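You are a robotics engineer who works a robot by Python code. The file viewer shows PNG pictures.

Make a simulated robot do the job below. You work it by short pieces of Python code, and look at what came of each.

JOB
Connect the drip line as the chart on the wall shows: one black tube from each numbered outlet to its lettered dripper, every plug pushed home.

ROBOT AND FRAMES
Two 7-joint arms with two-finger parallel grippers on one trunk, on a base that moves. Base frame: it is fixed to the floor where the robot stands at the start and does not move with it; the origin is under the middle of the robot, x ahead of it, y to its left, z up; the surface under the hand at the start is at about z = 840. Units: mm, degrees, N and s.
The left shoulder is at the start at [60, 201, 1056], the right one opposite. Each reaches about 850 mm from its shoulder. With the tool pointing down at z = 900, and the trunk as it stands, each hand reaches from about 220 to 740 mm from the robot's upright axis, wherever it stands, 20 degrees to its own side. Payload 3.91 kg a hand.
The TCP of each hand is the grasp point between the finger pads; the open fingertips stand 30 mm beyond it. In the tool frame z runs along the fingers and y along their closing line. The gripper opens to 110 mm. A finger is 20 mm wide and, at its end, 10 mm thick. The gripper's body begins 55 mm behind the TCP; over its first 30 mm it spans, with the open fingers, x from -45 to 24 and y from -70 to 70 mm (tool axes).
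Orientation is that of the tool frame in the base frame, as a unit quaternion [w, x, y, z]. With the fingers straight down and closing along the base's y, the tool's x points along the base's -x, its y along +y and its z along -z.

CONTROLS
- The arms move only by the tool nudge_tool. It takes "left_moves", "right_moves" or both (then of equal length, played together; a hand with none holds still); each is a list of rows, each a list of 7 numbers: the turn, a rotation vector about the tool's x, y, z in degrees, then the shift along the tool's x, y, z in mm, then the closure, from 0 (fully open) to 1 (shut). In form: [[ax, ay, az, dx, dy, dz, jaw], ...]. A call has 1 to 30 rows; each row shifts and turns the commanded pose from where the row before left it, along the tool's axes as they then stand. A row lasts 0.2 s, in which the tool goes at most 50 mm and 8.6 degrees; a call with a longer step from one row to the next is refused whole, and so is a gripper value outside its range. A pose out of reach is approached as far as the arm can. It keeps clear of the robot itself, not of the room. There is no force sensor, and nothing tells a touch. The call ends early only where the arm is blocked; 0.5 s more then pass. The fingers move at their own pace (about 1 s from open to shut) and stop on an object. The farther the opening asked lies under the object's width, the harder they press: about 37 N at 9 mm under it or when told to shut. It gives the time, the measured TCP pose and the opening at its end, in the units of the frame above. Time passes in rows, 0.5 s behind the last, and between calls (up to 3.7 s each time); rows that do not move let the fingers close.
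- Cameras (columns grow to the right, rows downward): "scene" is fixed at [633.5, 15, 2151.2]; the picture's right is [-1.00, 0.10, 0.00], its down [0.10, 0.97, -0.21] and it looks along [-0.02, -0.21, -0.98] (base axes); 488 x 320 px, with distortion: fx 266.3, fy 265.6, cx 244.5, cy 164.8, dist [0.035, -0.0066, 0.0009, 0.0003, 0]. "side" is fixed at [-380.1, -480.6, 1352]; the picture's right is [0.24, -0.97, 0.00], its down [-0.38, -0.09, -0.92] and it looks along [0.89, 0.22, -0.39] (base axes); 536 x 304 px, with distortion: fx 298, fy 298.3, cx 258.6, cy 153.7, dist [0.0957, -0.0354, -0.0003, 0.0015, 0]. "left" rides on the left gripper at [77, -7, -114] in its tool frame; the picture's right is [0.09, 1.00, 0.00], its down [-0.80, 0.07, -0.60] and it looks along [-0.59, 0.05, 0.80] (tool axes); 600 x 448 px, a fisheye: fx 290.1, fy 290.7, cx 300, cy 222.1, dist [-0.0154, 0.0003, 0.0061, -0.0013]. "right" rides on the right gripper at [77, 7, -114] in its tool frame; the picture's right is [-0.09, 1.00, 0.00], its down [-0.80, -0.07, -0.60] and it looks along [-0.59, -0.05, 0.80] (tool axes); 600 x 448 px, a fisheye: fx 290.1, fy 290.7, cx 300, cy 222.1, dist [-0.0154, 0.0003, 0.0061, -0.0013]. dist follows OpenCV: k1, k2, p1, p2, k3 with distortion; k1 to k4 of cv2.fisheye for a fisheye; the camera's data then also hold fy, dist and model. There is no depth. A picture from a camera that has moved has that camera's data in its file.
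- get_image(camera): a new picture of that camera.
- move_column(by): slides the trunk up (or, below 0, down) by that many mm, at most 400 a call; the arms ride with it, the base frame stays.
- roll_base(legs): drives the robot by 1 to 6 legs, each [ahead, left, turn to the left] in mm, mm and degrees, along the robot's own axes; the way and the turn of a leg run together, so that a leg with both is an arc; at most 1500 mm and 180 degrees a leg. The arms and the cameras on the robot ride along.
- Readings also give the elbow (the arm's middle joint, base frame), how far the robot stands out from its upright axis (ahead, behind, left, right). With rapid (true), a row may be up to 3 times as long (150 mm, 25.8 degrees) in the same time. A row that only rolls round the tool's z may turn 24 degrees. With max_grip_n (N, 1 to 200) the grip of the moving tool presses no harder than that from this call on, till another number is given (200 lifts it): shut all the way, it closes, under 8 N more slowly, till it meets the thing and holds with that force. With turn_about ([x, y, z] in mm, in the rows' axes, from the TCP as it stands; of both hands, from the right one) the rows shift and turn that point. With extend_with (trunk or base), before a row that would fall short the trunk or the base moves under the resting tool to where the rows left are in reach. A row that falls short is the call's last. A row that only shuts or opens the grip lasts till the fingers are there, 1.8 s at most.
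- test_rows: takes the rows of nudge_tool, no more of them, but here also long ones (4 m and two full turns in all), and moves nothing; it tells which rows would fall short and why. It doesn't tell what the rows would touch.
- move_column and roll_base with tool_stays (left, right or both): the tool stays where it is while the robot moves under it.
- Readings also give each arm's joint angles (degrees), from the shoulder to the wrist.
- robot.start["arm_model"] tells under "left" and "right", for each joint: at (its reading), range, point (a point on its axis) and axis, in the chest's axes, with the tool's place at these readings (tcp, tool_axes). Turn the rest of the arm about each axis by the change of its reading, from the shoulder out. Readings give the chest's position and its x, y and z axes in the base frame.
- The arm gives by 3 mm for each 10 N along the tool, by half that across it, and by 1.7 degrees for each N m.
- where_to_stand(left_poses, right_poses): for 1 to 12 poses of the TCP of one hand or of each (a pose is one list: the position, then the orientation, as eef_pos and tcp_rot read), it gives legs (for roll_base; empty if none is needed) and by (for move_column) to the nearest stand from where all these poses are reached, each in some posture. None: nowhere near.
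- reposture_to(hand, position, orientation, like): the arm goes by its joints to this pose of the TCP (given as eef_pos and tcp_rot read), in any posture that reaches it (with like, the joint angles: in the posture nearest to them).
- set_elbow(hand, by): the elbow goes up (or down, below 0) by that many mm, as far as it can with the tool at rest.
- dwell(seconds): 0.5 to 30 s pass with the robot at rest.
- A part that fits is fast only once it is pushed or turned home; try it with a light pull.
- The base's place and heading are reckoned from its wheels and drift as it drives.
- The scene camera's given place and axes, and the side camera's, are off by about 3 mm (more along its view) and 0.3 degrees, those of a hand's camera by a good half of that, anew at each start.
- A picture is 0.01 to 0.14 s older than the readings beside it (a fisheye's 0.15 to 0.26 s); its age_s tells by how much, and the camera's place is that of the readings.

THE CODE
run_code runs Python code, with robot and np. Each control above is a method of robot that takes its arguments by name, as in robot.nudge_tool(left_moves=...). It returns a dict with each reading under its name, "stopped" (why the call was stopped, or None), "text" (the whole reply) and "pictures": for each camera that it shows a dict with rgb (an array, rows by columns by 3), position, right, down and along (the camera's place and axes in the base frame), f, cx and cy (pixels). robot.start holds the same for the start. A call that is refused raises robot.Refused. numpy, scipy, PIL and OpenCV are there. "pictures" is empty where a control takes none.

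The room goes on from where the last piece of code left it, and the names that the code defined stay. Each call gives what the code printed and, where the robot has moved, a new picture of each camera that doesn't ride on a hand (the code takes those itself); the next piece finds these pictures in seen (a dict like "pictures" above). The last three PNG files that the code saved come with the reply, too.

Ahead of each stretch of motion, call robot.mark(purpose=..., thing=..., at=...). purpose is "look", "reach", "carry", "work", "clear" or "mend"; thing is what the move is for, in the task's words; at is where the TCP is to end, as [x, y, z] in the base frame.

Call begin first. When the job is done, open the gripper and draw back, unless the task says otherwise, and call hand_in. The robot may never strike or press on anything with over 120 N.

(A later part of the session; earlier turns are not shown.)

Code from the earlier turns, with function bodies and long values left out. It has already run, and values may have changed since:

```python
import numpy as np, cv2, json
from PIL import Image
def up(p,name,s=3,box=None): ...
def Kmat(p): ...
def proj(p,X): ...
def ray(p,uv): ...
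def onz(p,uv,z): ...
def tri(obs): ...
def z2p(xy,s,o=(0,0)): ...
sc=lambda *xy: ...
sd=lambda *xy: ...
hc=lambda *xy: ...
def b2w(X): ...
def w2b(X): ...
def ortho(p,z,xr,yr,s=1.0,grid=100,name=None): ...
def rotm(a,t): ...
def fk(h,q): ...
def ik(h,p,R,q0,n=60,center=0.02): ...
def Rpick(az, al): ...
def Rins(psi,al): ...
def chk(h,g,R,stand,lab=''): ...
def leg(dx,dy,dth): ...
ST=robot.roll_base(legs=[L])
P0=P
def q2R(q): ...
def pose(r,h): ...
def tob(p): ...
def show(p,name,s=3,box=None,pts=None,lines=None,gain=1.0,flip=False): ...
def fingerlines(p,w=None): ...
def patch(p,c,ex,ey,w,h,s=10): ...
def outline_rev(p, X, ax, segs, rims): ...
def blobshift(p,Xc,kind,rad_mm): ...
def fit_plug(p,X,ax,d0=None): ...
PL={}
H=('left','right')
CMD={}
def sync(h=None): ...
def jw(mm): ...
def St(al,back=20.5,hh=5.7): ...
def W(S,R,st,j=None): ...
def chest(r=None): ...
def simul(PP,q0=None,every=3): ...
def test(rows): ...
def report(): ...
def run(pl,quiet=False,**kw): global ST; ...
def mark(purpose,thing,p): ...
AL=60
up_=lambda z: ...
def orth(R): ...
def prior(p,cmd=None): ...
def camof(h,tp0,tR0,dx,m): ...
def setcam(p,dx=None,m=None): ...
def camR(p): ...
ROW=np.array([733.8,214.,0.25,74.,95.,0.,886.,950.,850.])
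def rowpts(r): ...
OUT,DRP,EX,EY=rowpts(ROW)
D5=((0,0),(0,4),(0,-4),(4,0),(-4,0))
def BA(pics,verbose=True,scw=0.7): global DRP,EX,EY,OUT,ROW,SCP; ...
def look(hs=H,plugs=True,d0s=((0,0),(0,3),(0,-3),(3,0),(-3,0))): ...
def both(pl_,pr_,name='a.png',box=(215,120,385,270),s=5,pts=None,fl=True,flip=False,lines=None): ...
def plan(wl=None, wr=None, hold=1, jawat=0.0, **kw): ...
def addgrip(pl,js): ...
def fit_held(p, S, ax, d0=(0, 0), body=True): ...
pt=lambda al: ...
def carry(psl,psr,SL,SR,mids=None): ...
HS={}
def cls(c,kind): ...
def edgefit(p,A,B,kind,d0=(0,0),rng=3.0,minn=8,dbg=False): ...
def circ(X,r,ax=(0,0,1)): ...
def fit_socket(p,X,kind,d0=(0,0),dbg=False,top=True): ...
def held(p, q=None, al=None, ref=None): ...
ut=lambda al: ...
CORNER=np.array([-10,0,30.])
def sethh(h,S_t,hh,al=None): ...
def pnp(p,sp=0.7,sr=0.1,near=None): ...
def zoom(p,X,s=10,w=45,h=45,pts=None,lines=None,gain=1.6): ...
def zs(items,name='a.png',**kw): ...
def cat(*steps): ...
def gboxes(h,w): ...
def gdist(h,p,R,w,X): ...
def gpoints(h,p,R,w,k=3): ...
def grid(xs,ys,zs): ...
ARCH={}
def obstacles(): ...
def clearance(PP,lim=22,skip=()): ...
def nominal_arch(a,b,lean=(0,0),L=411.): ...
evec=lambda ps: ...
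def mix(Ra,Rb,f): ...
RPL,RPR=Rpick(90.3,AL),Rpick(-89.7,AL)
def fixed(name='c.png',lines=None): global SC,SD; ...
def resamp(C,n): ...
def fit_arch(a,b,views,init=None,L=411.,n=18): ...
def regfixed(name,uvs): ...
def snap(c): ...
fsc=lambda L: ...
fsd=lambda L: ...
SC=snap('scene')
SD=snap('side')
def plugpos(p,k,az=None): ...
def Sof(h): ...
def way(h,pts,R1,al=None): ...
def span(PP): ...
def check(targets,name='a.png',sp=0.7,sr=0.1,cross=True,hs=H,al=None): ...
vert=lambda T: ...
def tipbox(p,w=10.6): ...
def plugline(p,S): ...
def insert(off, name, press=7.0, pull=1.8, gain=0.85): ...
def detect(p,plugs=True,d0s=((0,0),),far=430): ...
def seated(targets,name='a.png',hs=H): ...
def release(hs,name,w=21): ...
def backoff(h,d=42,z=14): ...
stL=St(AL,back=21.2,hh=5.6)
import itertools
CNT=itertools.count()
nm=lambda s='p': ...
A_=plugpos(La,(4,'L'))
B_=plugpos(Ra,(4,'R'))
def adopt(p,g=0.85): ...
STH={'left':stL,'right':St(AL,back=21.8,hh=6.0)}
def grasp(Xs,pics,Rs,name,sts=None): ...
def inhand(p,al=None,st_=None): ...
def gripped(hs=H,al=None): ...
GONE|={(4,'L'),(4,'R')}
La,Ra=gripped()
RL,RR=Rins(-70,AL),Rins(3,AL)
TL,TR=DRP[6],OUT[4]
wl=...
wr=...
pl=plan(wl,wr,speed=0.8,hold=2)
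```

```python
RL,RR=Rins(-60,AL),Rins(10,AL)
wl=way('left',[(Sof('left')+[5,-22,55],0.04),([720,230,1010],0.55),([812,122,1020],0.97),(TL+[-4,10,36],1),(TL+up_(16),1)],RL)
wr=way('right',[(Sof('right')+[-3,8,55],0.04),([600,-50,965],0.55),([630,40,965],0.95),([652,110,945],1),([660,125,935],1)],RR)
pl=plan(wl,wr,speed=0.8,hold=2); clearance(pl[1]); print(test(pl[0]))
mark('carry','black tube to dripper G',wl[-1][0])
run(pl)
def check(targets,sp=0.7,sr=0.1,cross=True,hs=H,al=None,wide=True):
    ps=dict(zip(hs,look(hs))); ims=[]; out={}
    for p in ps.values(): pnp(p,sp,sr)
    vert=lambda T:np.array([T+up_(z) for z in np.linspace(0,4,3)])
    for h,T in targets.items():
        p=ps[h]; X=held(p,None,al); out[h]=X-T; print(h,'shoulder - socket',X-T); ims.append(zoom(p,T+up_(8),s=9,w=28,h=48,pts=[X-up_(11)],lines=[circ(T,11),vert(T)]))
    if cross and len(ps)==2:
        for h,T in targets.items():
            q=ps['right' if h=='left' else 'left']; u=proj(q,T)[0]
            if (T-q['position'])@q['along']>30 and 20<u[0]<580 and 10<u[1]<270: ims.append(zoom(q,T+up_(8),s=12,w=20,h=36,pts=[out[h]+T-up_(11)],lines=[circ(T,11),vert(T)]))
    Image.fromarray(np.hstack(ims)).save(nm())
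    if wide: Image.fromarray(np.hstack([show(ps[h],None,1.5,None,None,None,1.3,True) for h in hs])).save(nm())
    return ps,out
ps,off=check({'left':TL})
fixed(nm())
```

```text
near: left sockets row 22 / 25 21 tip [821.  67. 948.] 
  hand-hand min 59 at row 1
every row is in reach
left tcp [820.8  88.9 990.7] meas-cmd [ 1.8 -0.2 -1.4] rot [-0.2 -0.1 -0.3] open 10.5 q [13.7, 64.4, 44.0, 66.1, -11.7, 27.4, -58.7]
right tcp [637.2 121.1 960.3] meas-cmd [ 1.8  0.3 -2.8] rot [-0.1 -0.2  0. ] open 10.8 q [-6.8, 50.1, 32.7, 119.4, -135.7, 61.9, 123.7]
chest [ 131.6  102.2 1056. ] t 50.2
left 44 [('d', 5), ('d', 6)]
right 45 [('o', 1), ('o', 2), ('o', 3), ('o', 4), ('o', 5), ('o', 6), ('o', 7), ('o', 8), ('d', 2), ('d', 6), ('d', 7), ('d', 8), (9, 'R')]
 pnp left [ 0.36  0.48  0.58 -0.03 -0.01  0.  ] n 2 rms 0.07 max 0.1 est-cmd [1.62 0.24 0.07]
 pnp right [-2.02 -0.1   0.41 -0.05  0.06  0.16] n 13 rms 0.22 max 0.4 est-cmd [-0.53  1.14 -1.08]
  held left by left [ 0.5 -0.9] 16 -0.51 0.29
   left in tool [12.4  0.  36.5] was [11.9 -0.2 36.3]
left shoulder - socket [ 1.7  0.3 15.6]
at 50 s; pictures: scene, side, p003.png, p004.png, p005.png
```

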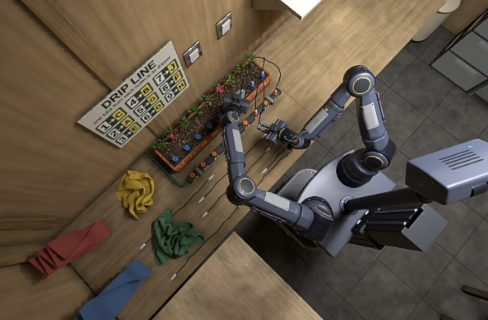

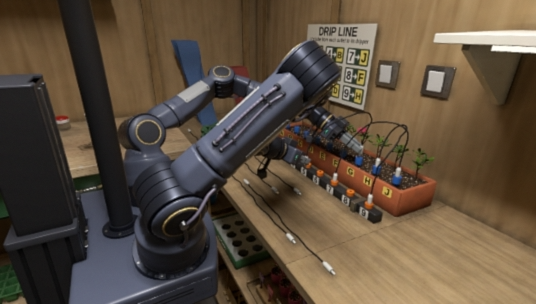

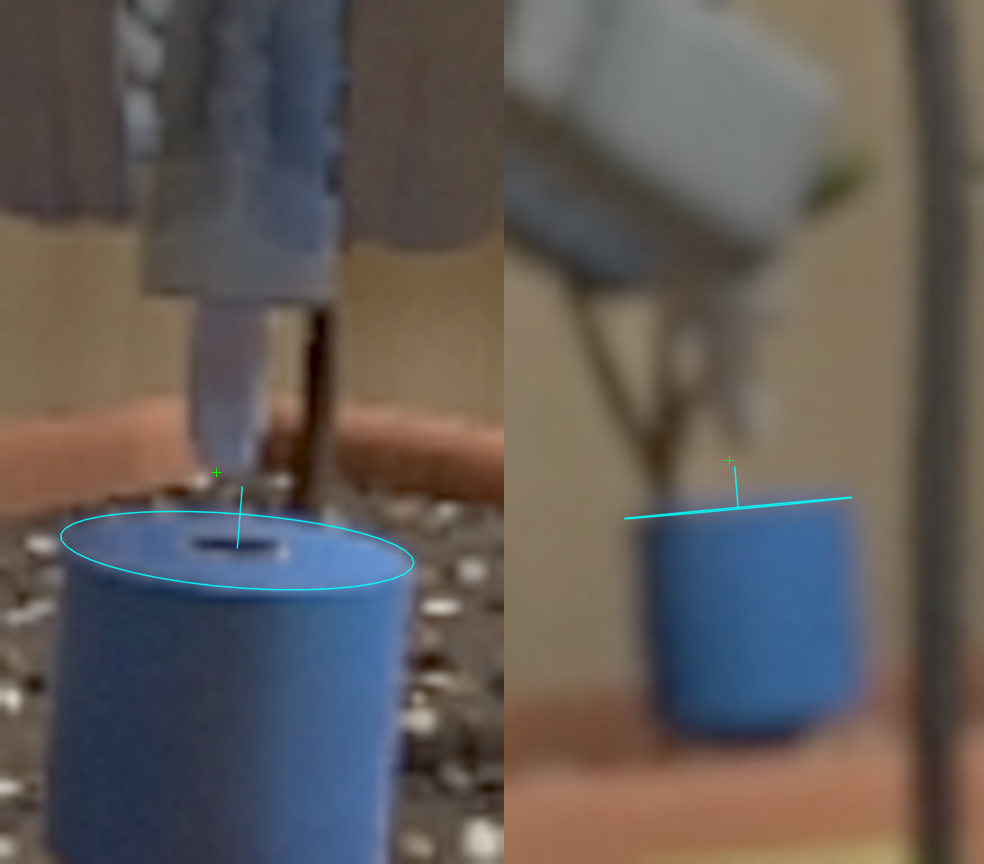

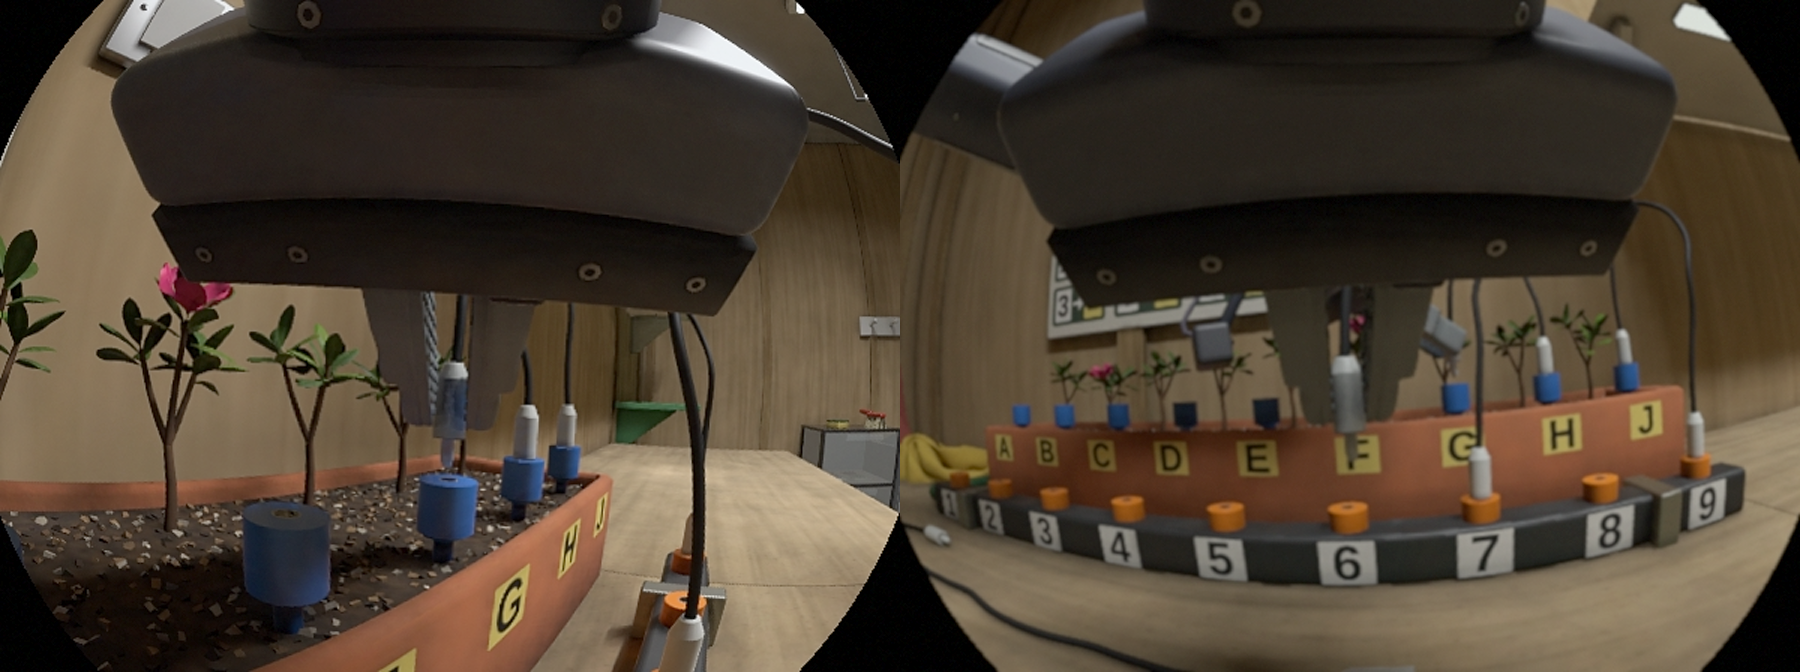

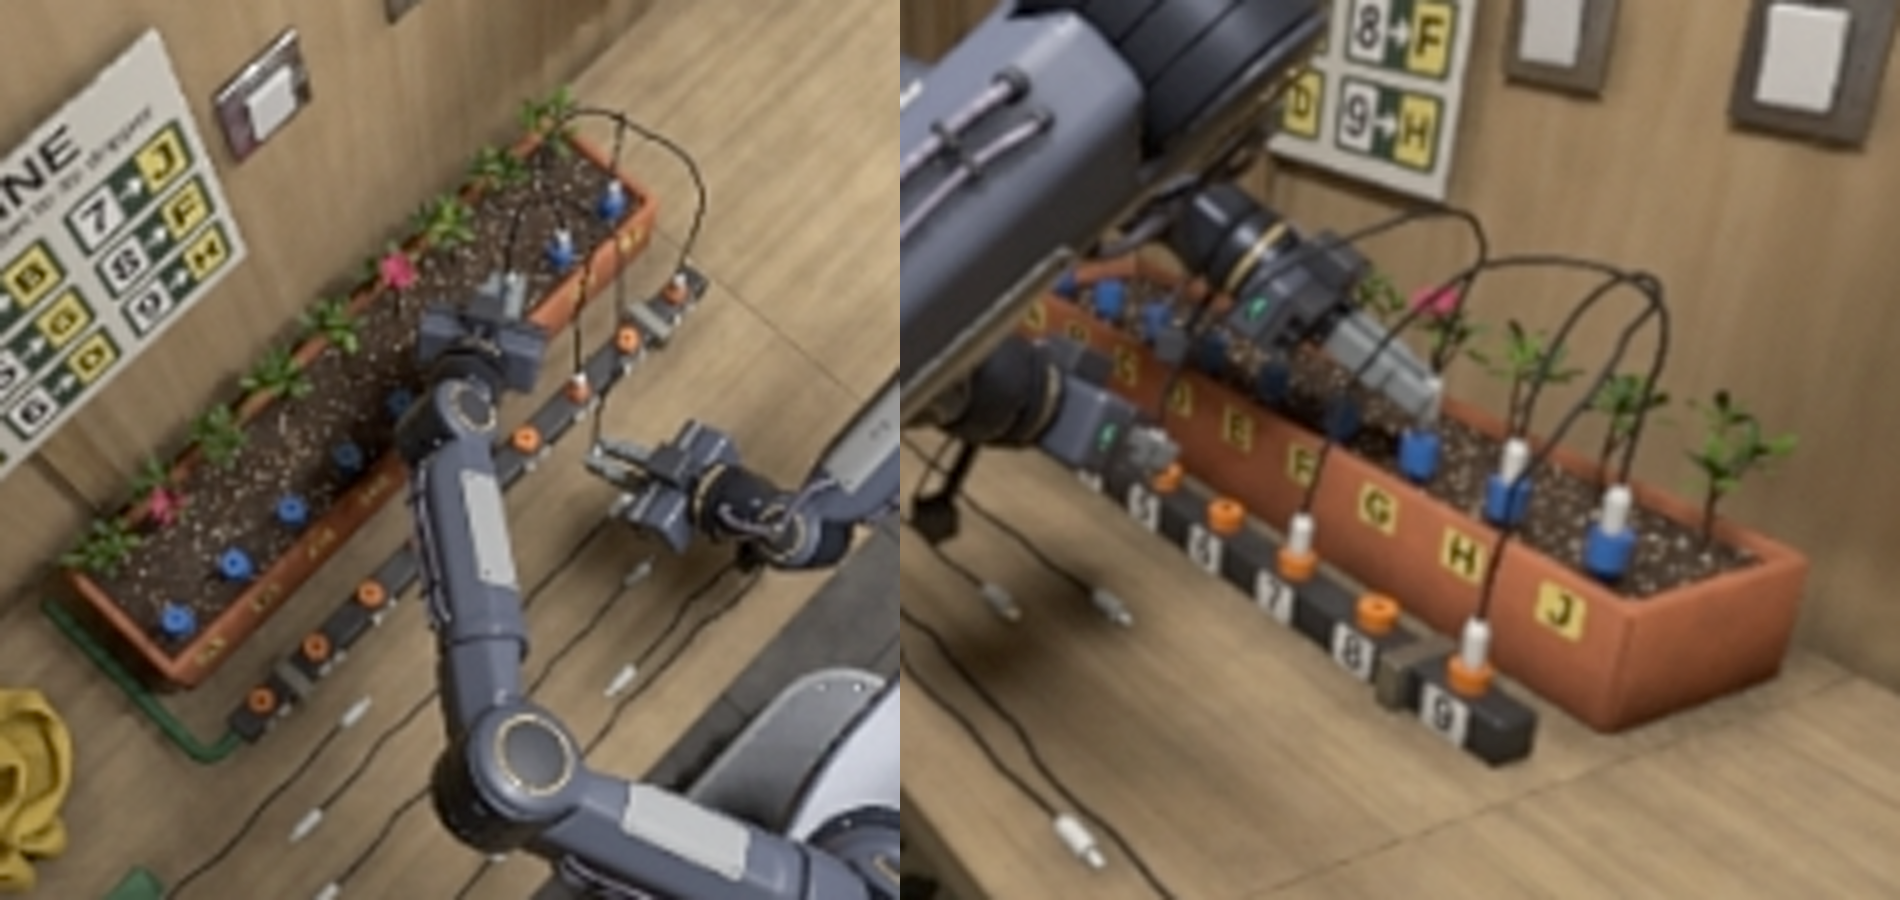

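```python
def seated(targets,hs=H):
    ps=dict(zip(hs,look(hs))); items=[]
    for p in ps.values(): pnp(p,1.0,0.2)
    for h,T in targets.items():
        p=ps[h]; X=p['tp']+p['tR']@HS[h]; print(h,'shoulder (if not slipped) - socket',X-T); items.append((p,T,[T+up_(28.5)]))
    ims=[zoom(p,T+up_(8),s=8,w=34,h=52,pts=pts) for p,T,pts in items]
    if len(ps)==2:
        for h,T in targets.items():
            q=ps['right' if h=='left' else 'left']; u=proj(q,T)[0]
            if (T-q['position'])@q['along']>30 and 20<u[0]<580 and 10<u[1]<270: ims.append(zoom(q,T+up_(8),s=8,w=22,h=52,pts=[T+up_(28.5)]))
    Image.fromarray(np.hstack(ims)).save(nm()); return ps
insert({'left':np.array([1.45,0.35,15.7])},'push plug home in dripper G, then a light pull',gain=0.9)
ps=seated({'left':TL})
```

```text
left tcp [818.7  88.6 976. ] meas-cmd [ 0.9 -0.3 -2.2] rot [ 0.  -0.2 -0.2] open 10.5 q [14.6, 65.6, 44.0, 67.2, -12.0, 25.7, -59.8]
right tcp [636.6 120.3 961.7] meas-cmd [ 1.2 -0.5 -1.4] rot [-0.1 -0.2  0. ] open 10.8 q [-6.7, 49.9, 32.7, 119.5, -135.6, 61.8, 123.7]
chest [ 133.6  102.7 1056. ] t 52.9
left 48 []
right 49 [('o', 1), ('o', 2), ('o', 3), ('o', 4), ('o', 5), ('o', 6), ('o', 7), ('o', 8), ('d', 2), ('d', 3), ('d', 6), ('d', 7), ('d', 8), (9, 'R')]
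 pnp left [0. 0. 0. 0. 0. 0.] n 0 rms 0.00 max 0.0 est-cmd [ 1.3   0.1  -2.11]
 pnp right [-0.78  0.15 -0.28 -0.08  0.16  0.18] n 14 rms 0.27 max 0.6 est-cmd [ 0.09  0.6  -0.75]
left shoulder (if not slipped) - socket [-0.  -0.3  0. ]
at 53 s; pictures: scene, side, p006.png
```

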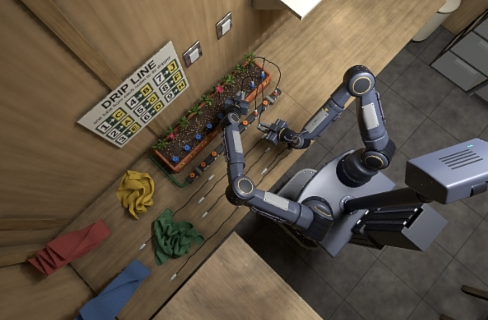

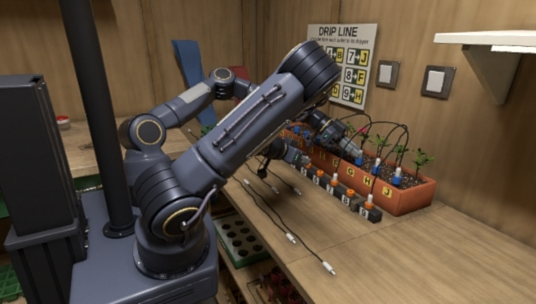

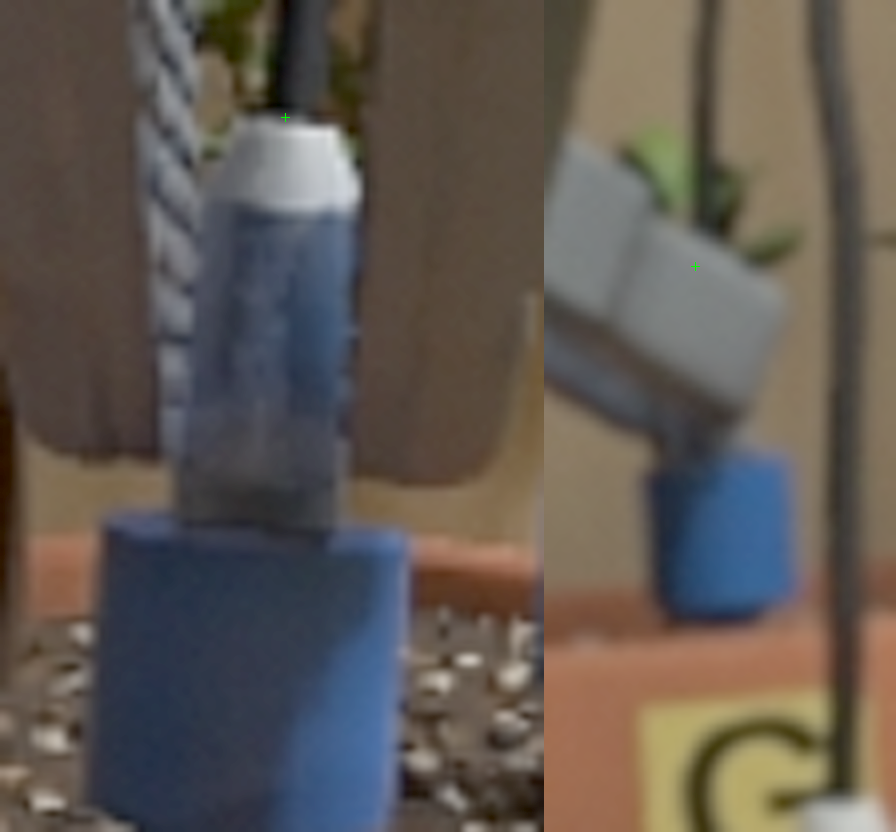

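```python
pR=ps['right']; adopt(pR,0.7)
release(['left'],'plug in dripper G',19)
wl=[backoff('left',45,16),W([775,230,1015],Rins(-65,AL),stL),W([745,340,1000],Rins(-72,AL),stL),None]
RR=Rins(8,AL)
wr=[None,W([668,140,935],RR,HS['right']),W(TR+[-12,-8,32],RR,HS['right']),W(TR+up_(16),RR,HS['right'])]
pl=plan(wl,wr,speed=0.7,hold=2); print(len(pl[0]['left'])); clearance(pl[1]); simul(pl[1],every=4); t=test(pl[0]); print(t)
if t.startswith('every'):
    mark('carry','plug of the black tube to outlet 5',wr[-1][0]); run(pl)
    ps,off=check({'right':TR}); fixed(nm())
```

```text
14
  near: left sockets row 0 / 14 14 tip [828.  78. 948.] 
  near: right sockets row 11 / 14 20 tip [732. 205. 884.] 
  hand-hand min 54 at row 0
left 3 [ 28.  57.  50.  76.  -9.  32. -65.] e0 wrist [ 700.  332. 1114.]
left 7 [ 41.  53.  56.  73.  -5.  51. -76.] e0 wrist [ 687.  452. 1140.]
left 11 [ 48.  54.  56.  66.  -3.  65. -85.] e0 wrist [ 682.  533. 1130.]
left 13 [ 47.  53.  55.  66.  -2.  65. -86.] e0 wrist [ 682.  533. 1130.]
right 3 [  -8.   51.   32.  118. -134.   62.  123.] e0 wrist [ 463.   99. 1065.]
right 7 [ -12.   55.   31.  110. -132.   62.  122.] e0 wrist [ 485.  133. 1060.]
right 11 [ -19.   65.   26.   93. -130.   57.  118.] e0 wrist [ 535.  187. 1030.]
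right 13 [ -20.   65.   24.   93. -130.   56.  119.] e0 wrist [ 535.  187. 1030.]
every row is in reach
left tcp [ 739.5  364.1 1028.4] meas-cmd [2.3 0.  0.9] rot [-0.1 -0.1 -0.2] open 18.5 q [48.7, 55.9, 60.9, 65.0, -7.4, 66.2, -82.5]
right tcp [714.  209.5 928.8] meas-cmd [ 3.7 -2.3  0.9] rot [ 0.2 -0.2 -0.1] open 10.8 q [-15.6, 66.6, 29.9, 93.2, -131.9, 59.5, 115.9]
chest [ 132.3  103.8 1056.4] t 57.9
left 50 [('d', 1), ('d', 2), ('d', 5)]
right 51 [('o', 1), ('o', 2), ('o', 3), ('o', 4), ('o', 5), ('o', 6), ('d', 0), ('d', 1), ('d', 2), ('d', 3), ('d', 5), ('d', 6), ('d', 7), ('d', 8)]
 pnp left [ 0.07  1.25  0.63 -0.04 -0.02  0.  ] n 3 rms 0.18 max 0.4 est-cmd [2.39 1.54 1.5 ]
 pnp right [-0.91  2.01  0.36 -0.04  0.05  0.18] n 14 rms 0.41 max 1.6 est-cmd [1.58 0.06 0.67]
  held right by right [-0.2 -3.9] 9 -0.00 0.25
   right in tool [13.8 -0.1 36.5] was [11.9 -0.1 35.7]
right shoulder - socket [ 1.4  0.2 14.6]
at 58 s; pictures: scene, side, p007.png, p008.png, p009.png
```

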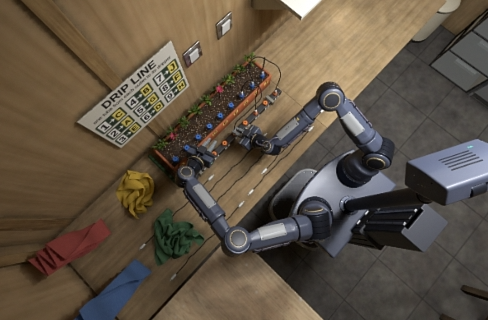

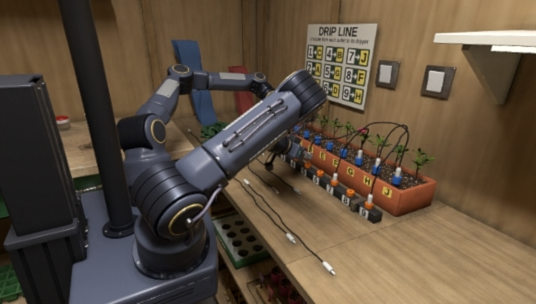

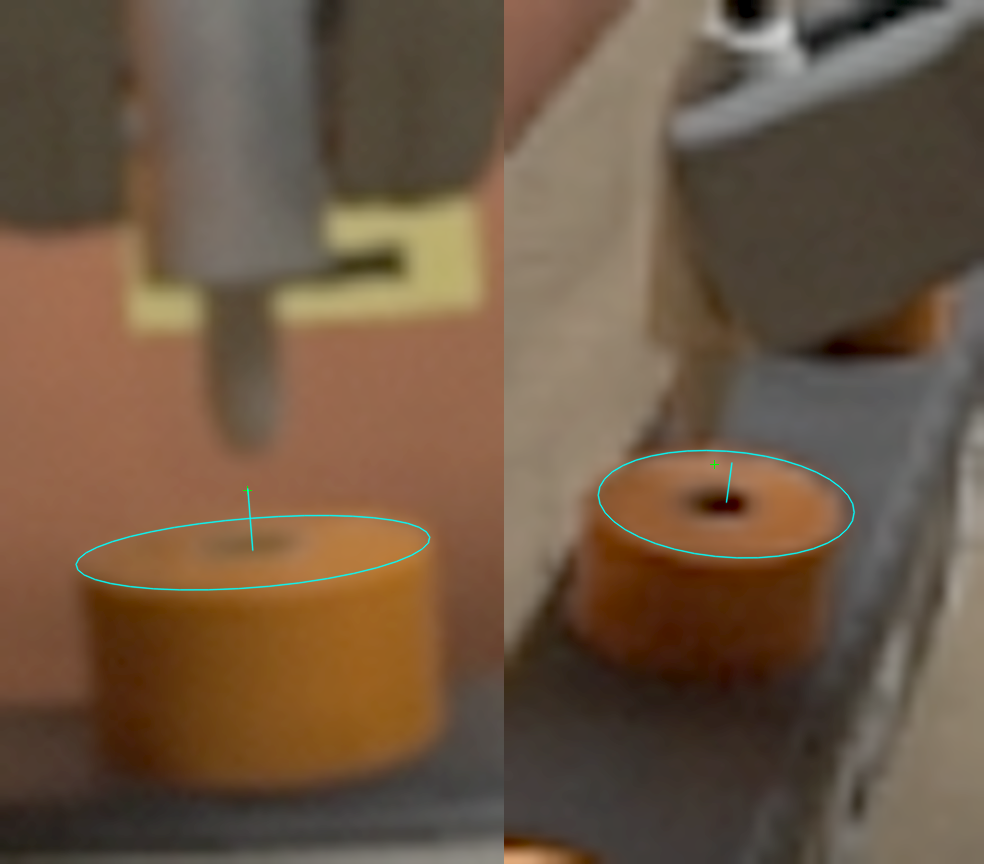

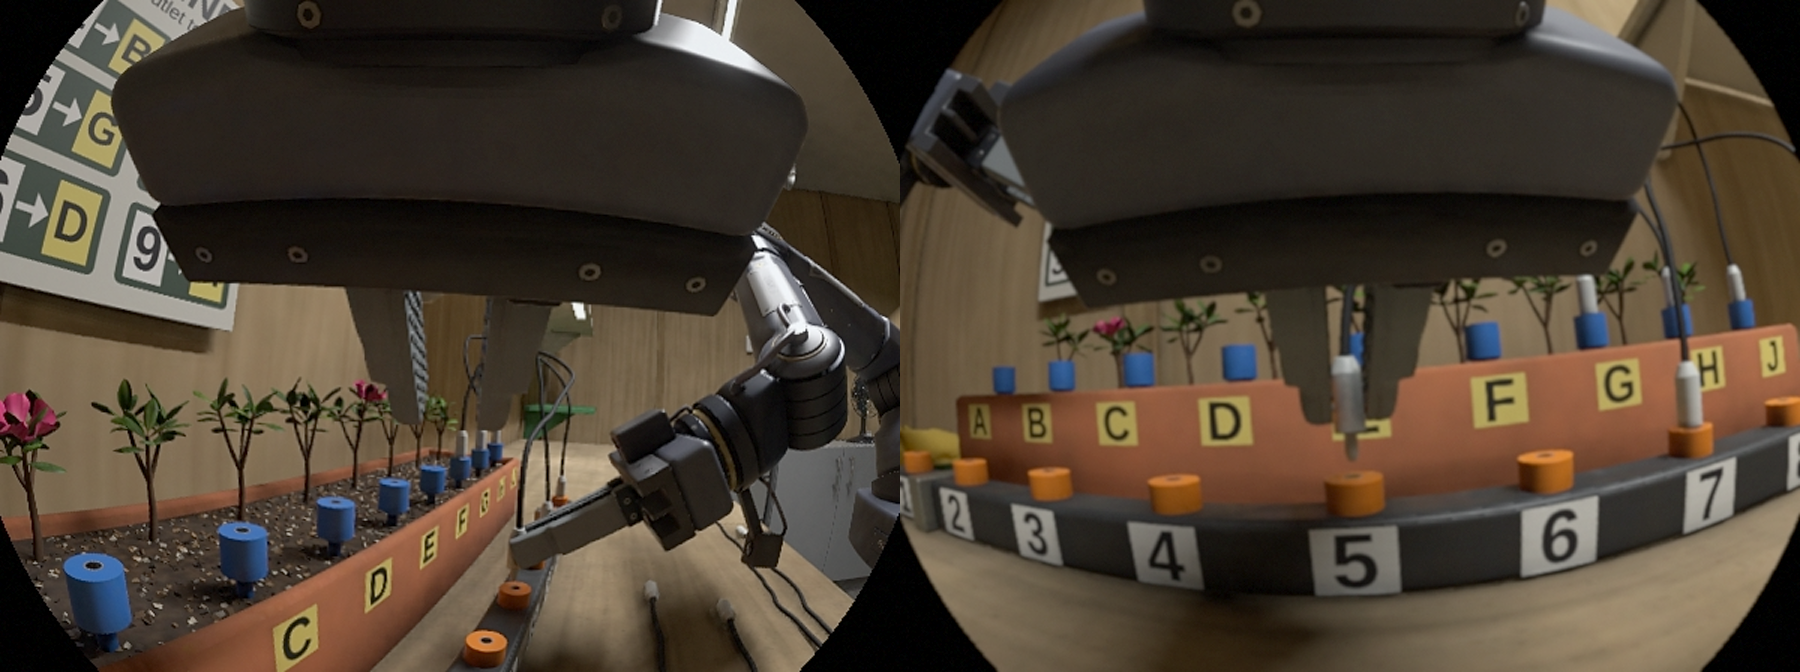

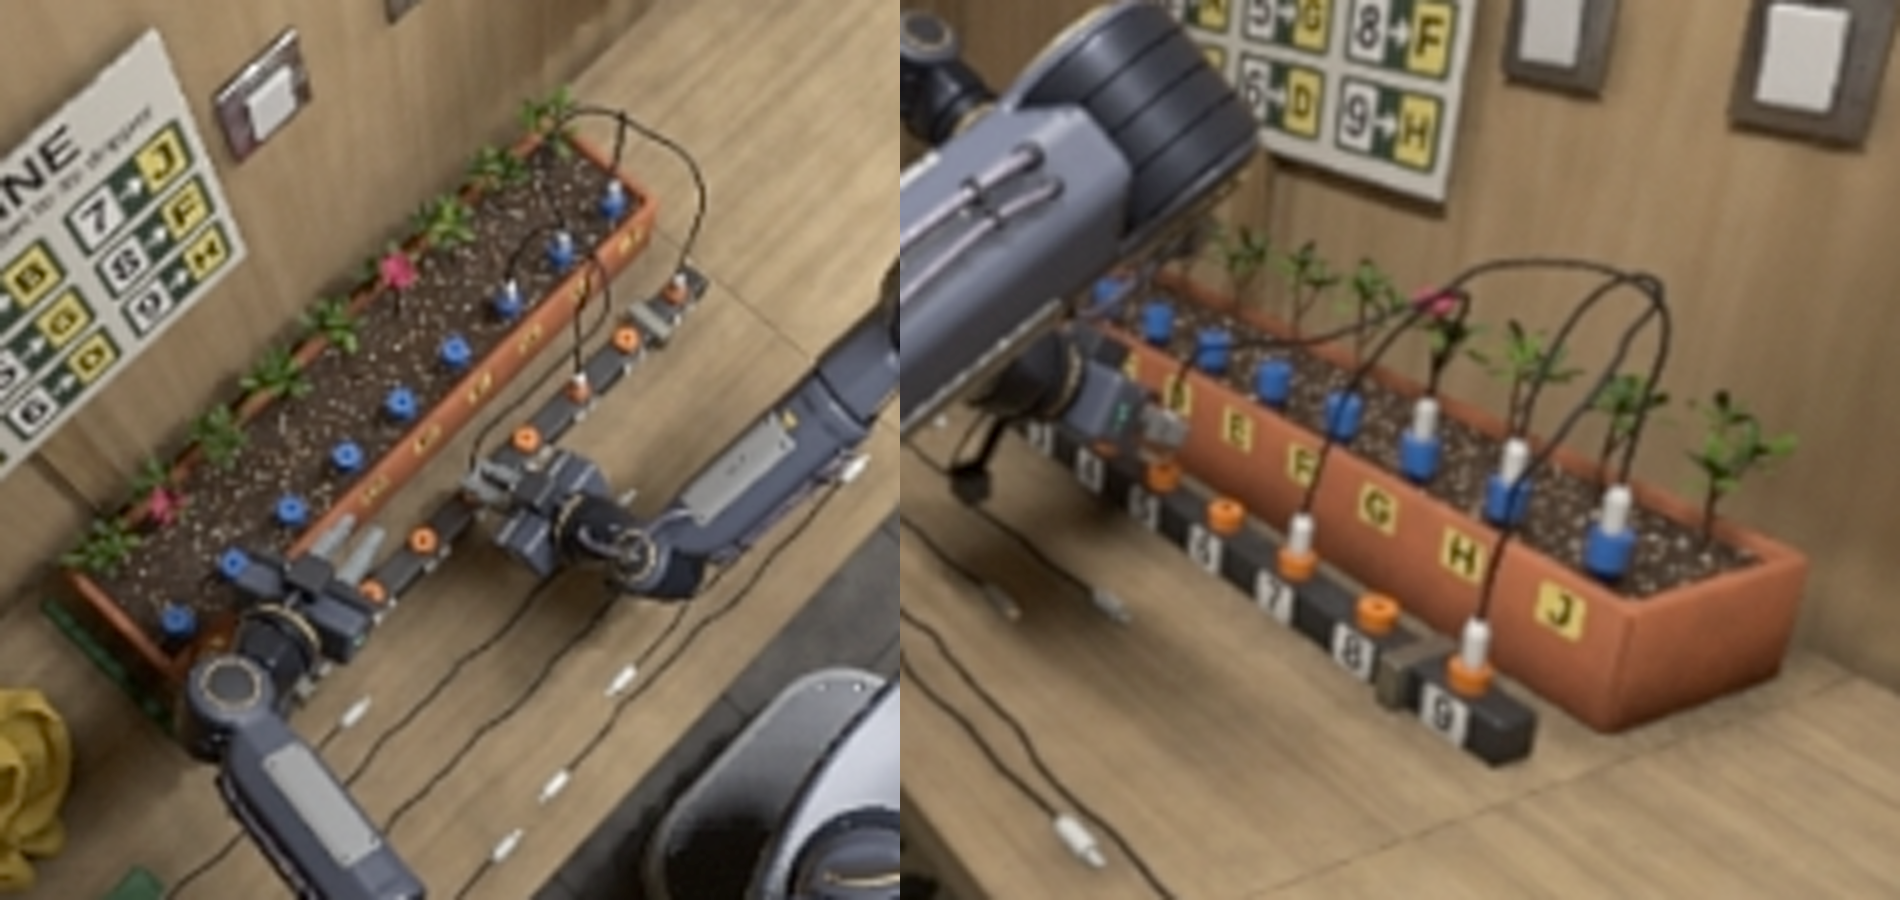

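```python
pL=ps['left']
insert({'right':np.array([1.8,0.4,16.6])},'push plug home in outlet 5, then a light pull',gain=0.9)
ps=seated({'right':TR})
```

```text
left tcp [ 739.5  364.  1028.2] meas-cmd [ 2.3 -0.1  0.7] rot [-0.1 -0.  -0.4] open 18.5 q [48.8, 55.8, 61.0, 65.2, -7.3, 66.1, -82.4]
right tcp [711.5 211.5 911.3] meas-cmd [ 2.8  0.1 -1.8] rot [ 0.2 -0.1 -0.2] open 10.8 q [-15.4, 68.4, 29.1, 93.3, -133.9, 59.9, 117.8]
chest [ 132.5  103.8 1055.3] t 60.4
left 54 [('d', 1), ('d', 2)]
right 55 [('o', 1), ('o', 2), ('o', 3), ('o', 4), ('o', 5), ('d', 0), ('d', 1), ('d', 2), ('d', 3), ('d', 5), ('d', 6), ('d', 7), ('d', 8)]
 pnp left [ 0.17  1.17  0.43 -0.02 -0.04  0.06] n 2 rms 0.06 max 0.1 est-cmd [2.47 1.36 1.1 ]
 pnp right [-0.82  0.69  0.03 -0.    0.51  0.33] n 13 rms 0.25 max 0.8 est-cmd [ 1.75  0.49 -1.2 ]
right shoulder (if not slipped) - socket [-0.1  0.3 -0.2]
at 60 s; pictures: scene, side, p010.png
```

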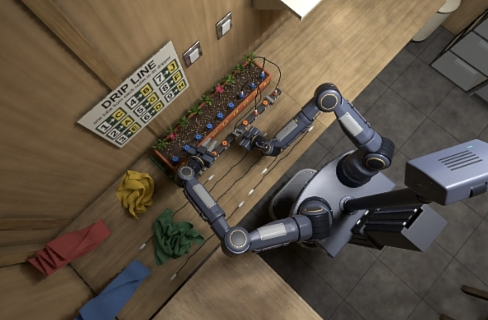

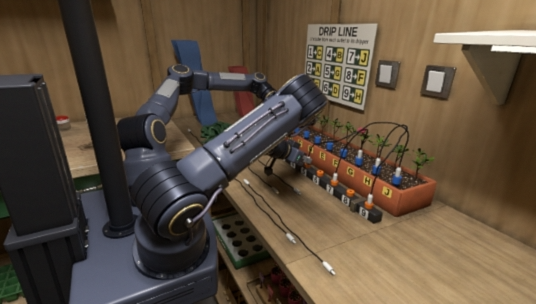

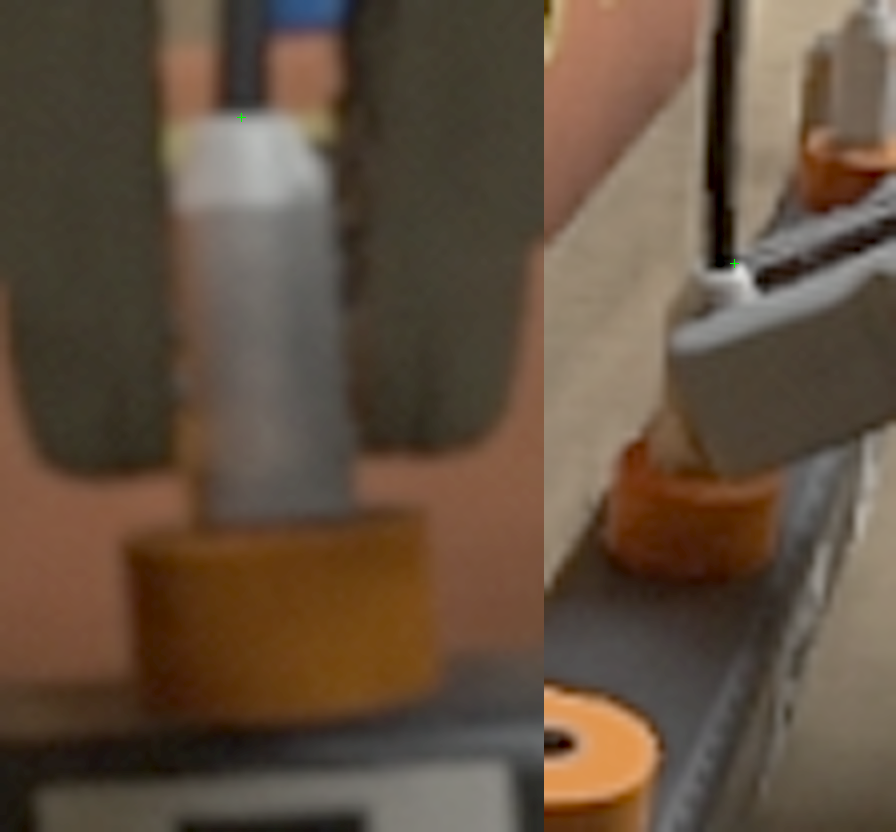

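```python
def report():
    for h in H:
        p,R=pose(ST,h); print(h,'tcp',p,'meas-cmd',np.round(p-CMD[h][0],1),'open',ST[h+'_opening'],'q',ST[h+'_joint angles'],'elbow',np.round(w2b(ST[h+'_elbow'])))
    print('chest',chest()[0],'t',ST['clock'])
ARCH['5G']=fit_arch(OUT[4],DRP[6],[(SC,fsc([(510,262),(530,238),(565,240),(595,262),(608,295),(598,330),(560,365),(510,405),(480,440)])),(SD,fsd([(1440,350),(1462,315),(1455,292),(1400,312),(1350,330),(1280,343),(1220,345),(1190,365)]))],nominal_arch(OUT[4],DRP[6],(-40,-60)))
print(ARCH['5G'][::5])
adopt(ps['left'],0.8)
release(['right'],'plug in outlet 5',18)
CMD['right'][0]=CMD['right'][0]+[1.6,0.4,0]
wl=[W([720,400,995],mix(CMD['left'][1],RPL,0.2),stL),W([660,500,950],mix(CMD['left'][1],RPL,0.65),stL),W(PL[(3,'L')]+up_(40),RPL,stL)]
wr=[backoff('right',50,14),W([635,160,940],mix(RR,RPR,0.55),STH['right']),W(PL[(3,'R')]+up_(40),RPR,STH['right'])]
pl=plan(wl,wr,speed=0.9,hold=2); print(len(pl[0]['left'])); clearance(pl[1]); simul(pl[1],every=4); t=test(pl[0]); print(t)
```

```text
[[ 735.1  215.1  888.3]
 [ 736.3  211.8  930.1]
 [ 738.3  202.8  958.7]
 [ 738.5  184.9  982.6]
 [ 736.1  160.2  999.5]
 [ 731.1  133.  1011.3]
 [ 725.4  105.1 1021.1]
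 [ 722.6   77.  1031.3]
 [ 729.8   51.  1043.4]
 [ 750.4   34.1 1055.4]
 [ 778.8   30.1 1062.4]
 [ 807.7   35.4 1059.2]
 [ 824.7   46.7 1037.9]
 [ 830.4   59.3 1011.3]
 [ 831.6   66.1  982.1]]
23
  near: right manifold row 0 / 23 18 tip [720. 229. 872.] 
  near: right sockets row 0 / 23 8 tip [726. 208. 884.] 
  near: right arch5G row 0 / 23 10 tip [735. 215. 912.] [10, 19, 34, 45, 52, 57, 62, 63, 63, 64, 66, 66, 63, 57, 49, 42, 37, 36, 37, 33, 33, 33, 33]
  hand-hand min 68 at row 20
left 3 [ 45.  46.  51.  63. -15.  74. -83.] e0 wrist [ 673.  544. 1183.]
left 7 [ 41.  40.  41.  68. -24.  74. -85.] e0 wrist [ 662.  526. 1199.]
left 11 [ 35.  35.  31.  75. -34.  70. -83.] e0 wrist [ 649.  499. 1193.]
left 15 [ 28.  34.  19.  83. -48.  64. -78.] e0 wrist [ 638.  473. 1155.]
left 19 [ 20.  36.   7.  90. -64.  59. -67.] e0 wrist [ 625.  452. 1097.]
left 22 [ 18.  37.   3.  90. -64.  58. -66.] e0 wrist [ 624.  450. 1090.]
right 3 [ -19.   61.   27.  103. -127.   59.  117.] e0 wrist [ 492.  175. 1042.]
right 7 [-20.  51.  25. 100. -94.  46.  72.] e0 wrist [ 517.  161. 1110.]
right 11 [-20.  51.  28.  89. -64.  59.  25.] e0 wrist [ 554.  173. 1160.]
right 15 [-23.  58.  25.  77. -54.  75.  -5.] e0 wrist [ 596.  200. 1147.]
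right 19 [-28.  67.  17.  66. -51.  89. -28.] e0 wrist [ 624.  232. 1097.]
right 22 [-30.  68.  12.  65. -48.  89. -32.] e0 wrist [ 625.  236. 1089.]
every row is in reach
at 62 s; pictures: scene, side
```

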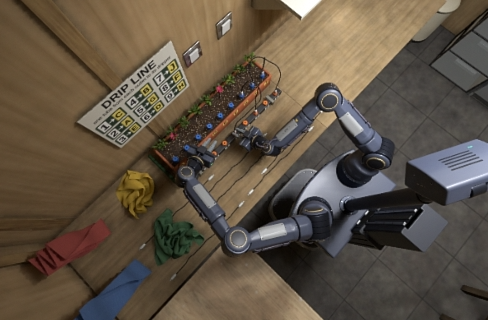

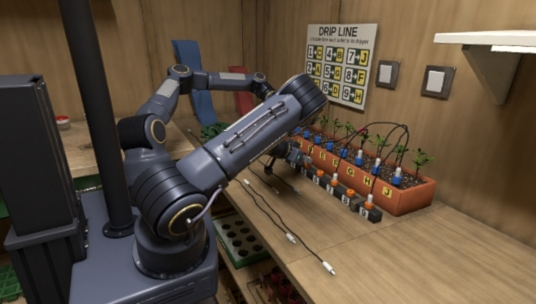

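```python
mark('reach','black tube for outlet 8 to dripper F',wl[-1][0])
run(pl)
La,Ra=look()
for p in (La,Ra): pnp(p)
A_=plugpos(La,(3,'L')); B_=plugpos(Ra,(3,'R'))
both(La,Ra,name=nm(),pts=[A_,B_],box=(205,110,395,270),s=4)
fixed(nm(),lines=list(ARCH.values()))
```

```text
left tcp [623.4 552.9 912.6] meas-cmd [0.2 0.5 0.5] open 18.5 q [32.0, 38.5, 23.6, 91.0, -75.0, 66.3, -62.1] elbow [ 369.  500. 1265.]
right tcp [626.6 133.8 911.8] meas-cmd [0.6 0.2 0.1] open 17.5 q [-19.4, 72.5, 34.5, 65.2, -65.3, 98.8, -24.9] elbow [ 494.  -34. 1188.]
chest [ 131.5  103.2 1055.9] t 67.0
left 56 [('d', 1), (3, 'L'), (5, 'L')]
right 57 [('o', 5), ('o', 6), ('o', 7), ('d', 3), ('d', 4), (5, 'R')]
 pnp left [-1.74  2.96  0.75  0.12  0.   -0.42] n 3 rms 0.19 max 0.3 est-cmd [-1.81  3.37  1.4 ]
 pnp right [-1.49 -0.14 -0.36 -0.38  0.17 -0.12] n 6 rms 0.26 max 0.6 est-cmd [-1.15 -0.06 -0.12]
(3, 'L') [623.1 579.8 846.7] was [623.  579.9 846.7] 17 0.14
(3, 'R') [626.  105.  846.7] was [626.1 105.5 846.7] 17 0.04
at 67 s; pictures: scene, side, p011.png, p012.png
```

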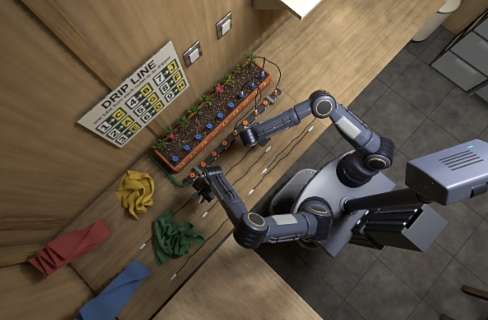

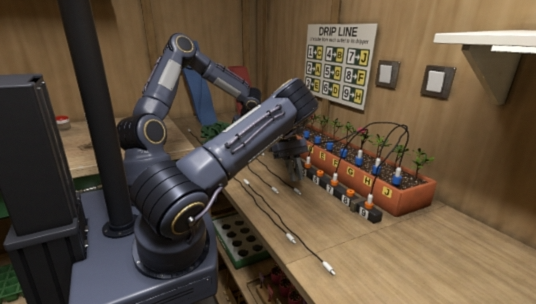

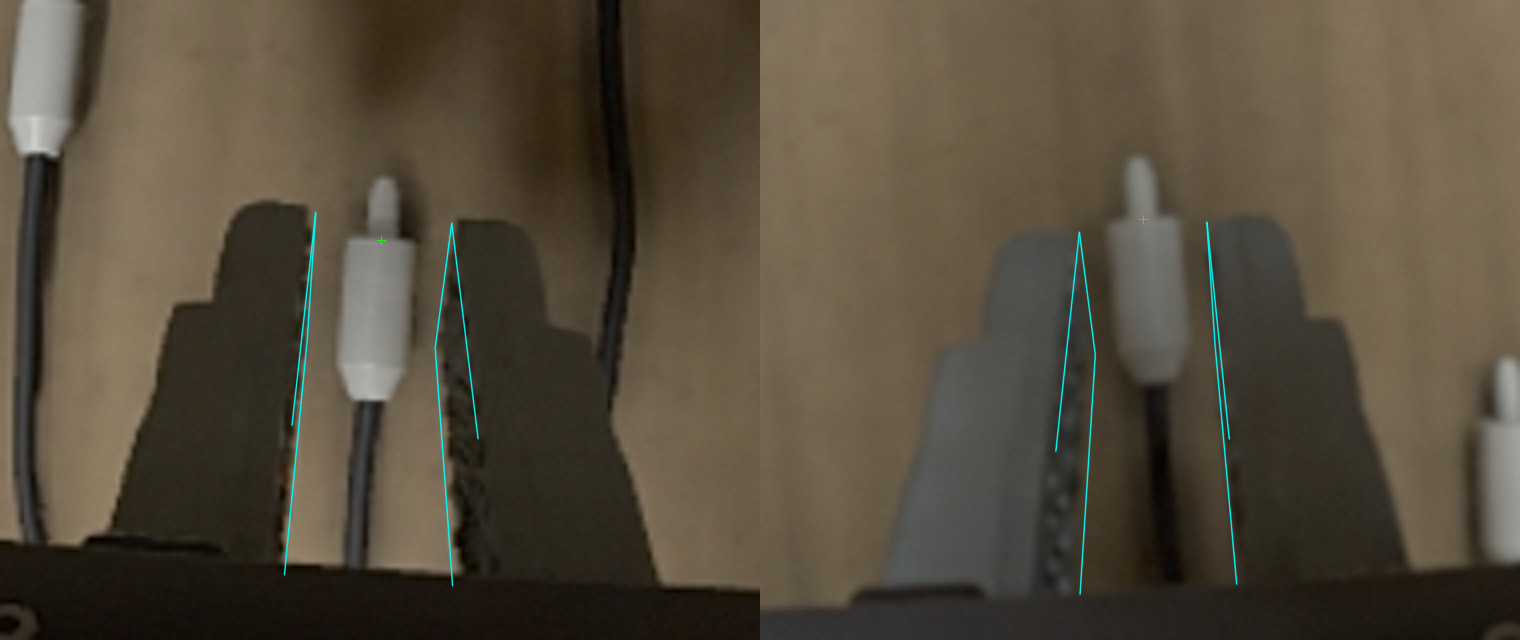

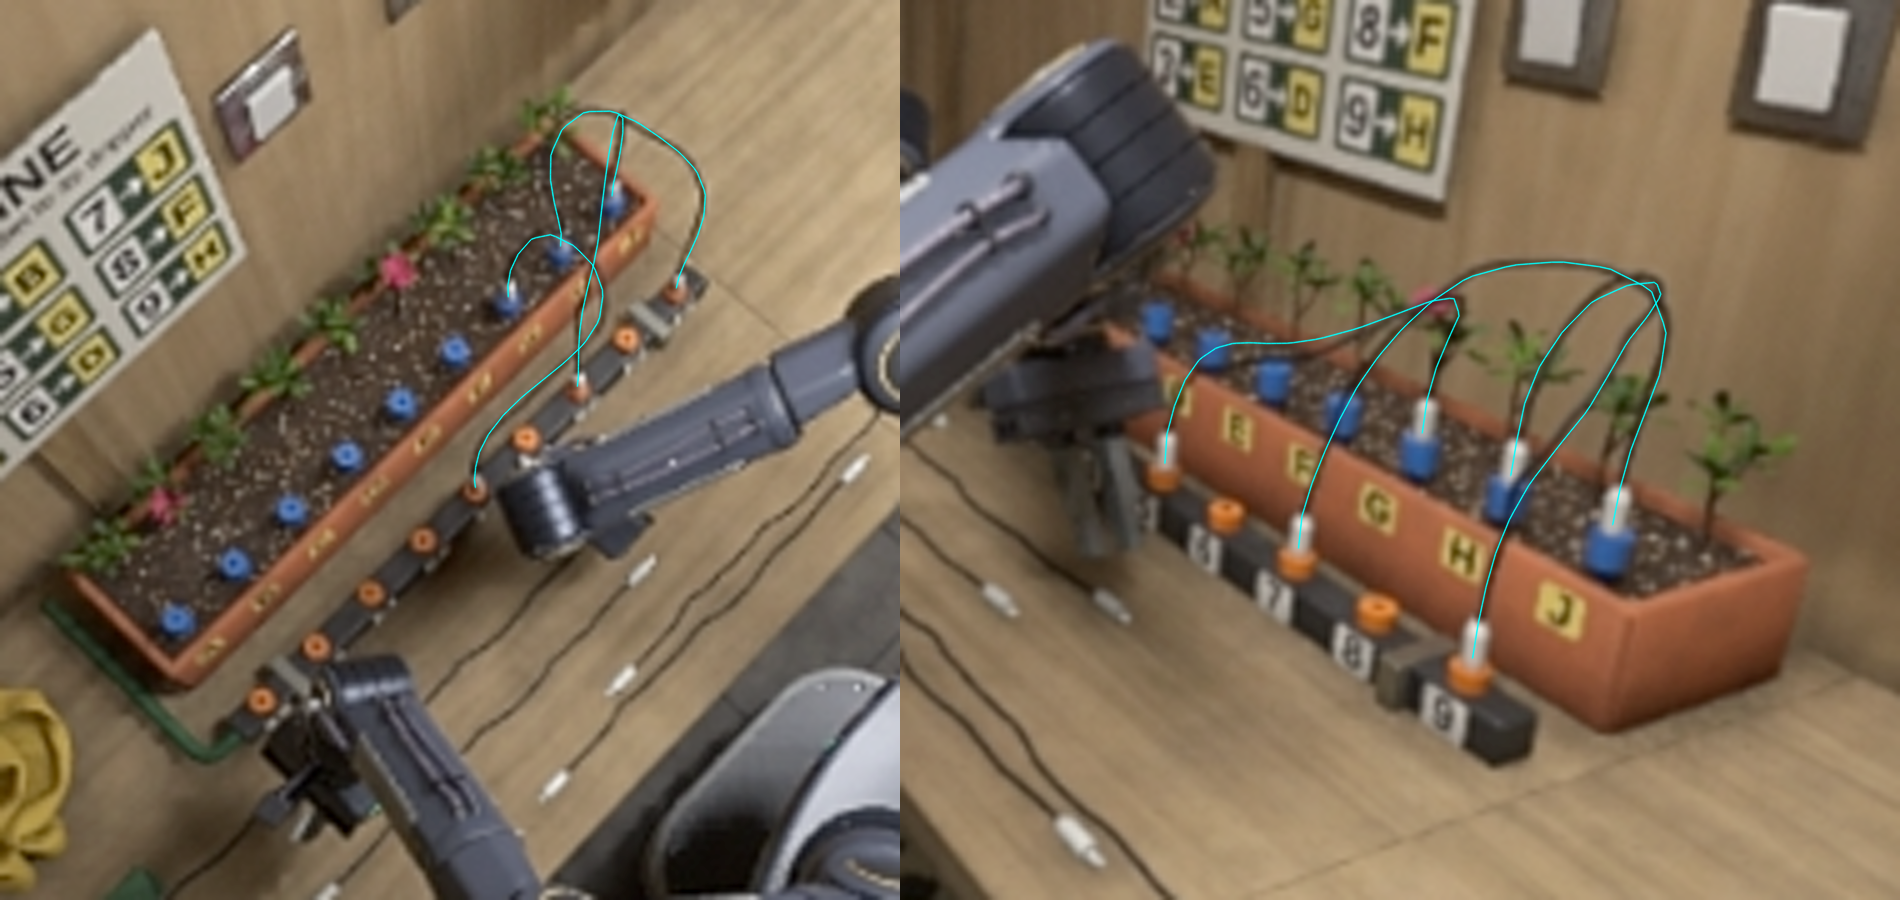

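```python
grasp({'left':A_+[0,0,0.3],'right':B_},[La,Ra],{'left':RPL,'right':RPR},'plugs of the black tube for outlet 8 to dripper F')
GONE|={(3,'L'),(3,'R')}
La,Ra=gripped()
adopt(La,0.5); adopt(Ra,0.5)
TL,TR=DRP[5],OUT[7]
for psl in (-60,-70,-78):
    R_=Rins(psl,AL); print(psl)
    for dz in (16,0):
        p=TL+up_(dz)-R_@HS['left']; o=obstacles(); print({k:(int(gdist('left',p,R_,11,o[k])[0]),gdist('left',p,R_,11,o[k])[1]) for k in('plants','arch5G','arch7J')})
ortho(tob(P0['scene']) if False else P0['scene'],1005,(780,1020),(-200,600),2,name=nm())
```

```text
left tcp [625.9 548.3 870.8] meas-cmd [ 2.7 -4.  -1.6] open 10.7 q [32.6, 43.7, 22.8, 90.8, -78.7, 64.1, -57.3] elbow [ 385.  507. 1244.]
right tcp [628.3 131.  872. ] meas-cmd [ 2.4 -2.   0.3] open 10.6 q [-17.9, 76.2, 34.0, 65.9, -68.1, 95.2, -23.3] elbow [ 501.  -33. 1169.]
chest [ 132.7  103.9 1057.9] t 68.8
left 60 [(5, 'L')]
right 61 [('o', 5), ('o', 6)]
 pnp left [-1.27  3.64  0.82  0.03  0.02 -0.  ] n 1 rms 0.09 max 0.1 est-cmd [1.62 0.01 0.57]
left in hand [11.3 -0.1 36.4] hh seen 4.9 back 21.6 17
 pnp right [-1.78  0.4  -0.12 -0.06  0.    0.06] n 2 rms 0.22 max 0.4 est-cmd [ 0.92 -0.83  0.74]
right in hand [10.8 -0.1 35.7] hh seen 5.4 back 20.9 17
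-60
{'plants': (24, 'body'), 'arch5G': (12, 'body'), 'arch7J': (102, 'finger')}
{'plants': (20, 'body'), 'arch5G': (1, 'body'), 'arch7J': (101, 'finger')}
-70
{'plants': (9, 'body'), 'arch5G': (20, 'body'), 'arch7J': (103, 'tip')}
{'plants': (5, 'body'), 'arch5G': (9, 'body'), 'arch7J': (103, 'tip')}
-78
{'plants': (-1, 'body'), 'arch5G': (28, 'body'), 'arch7J': (104, 'tip')}
{'plants': (-3, 'body'), 'arch5G': (19, 'body'), 'arch7J': (103, 'tip')}
at 69 s; pictures: scene, side, p013.png, p014.png
```

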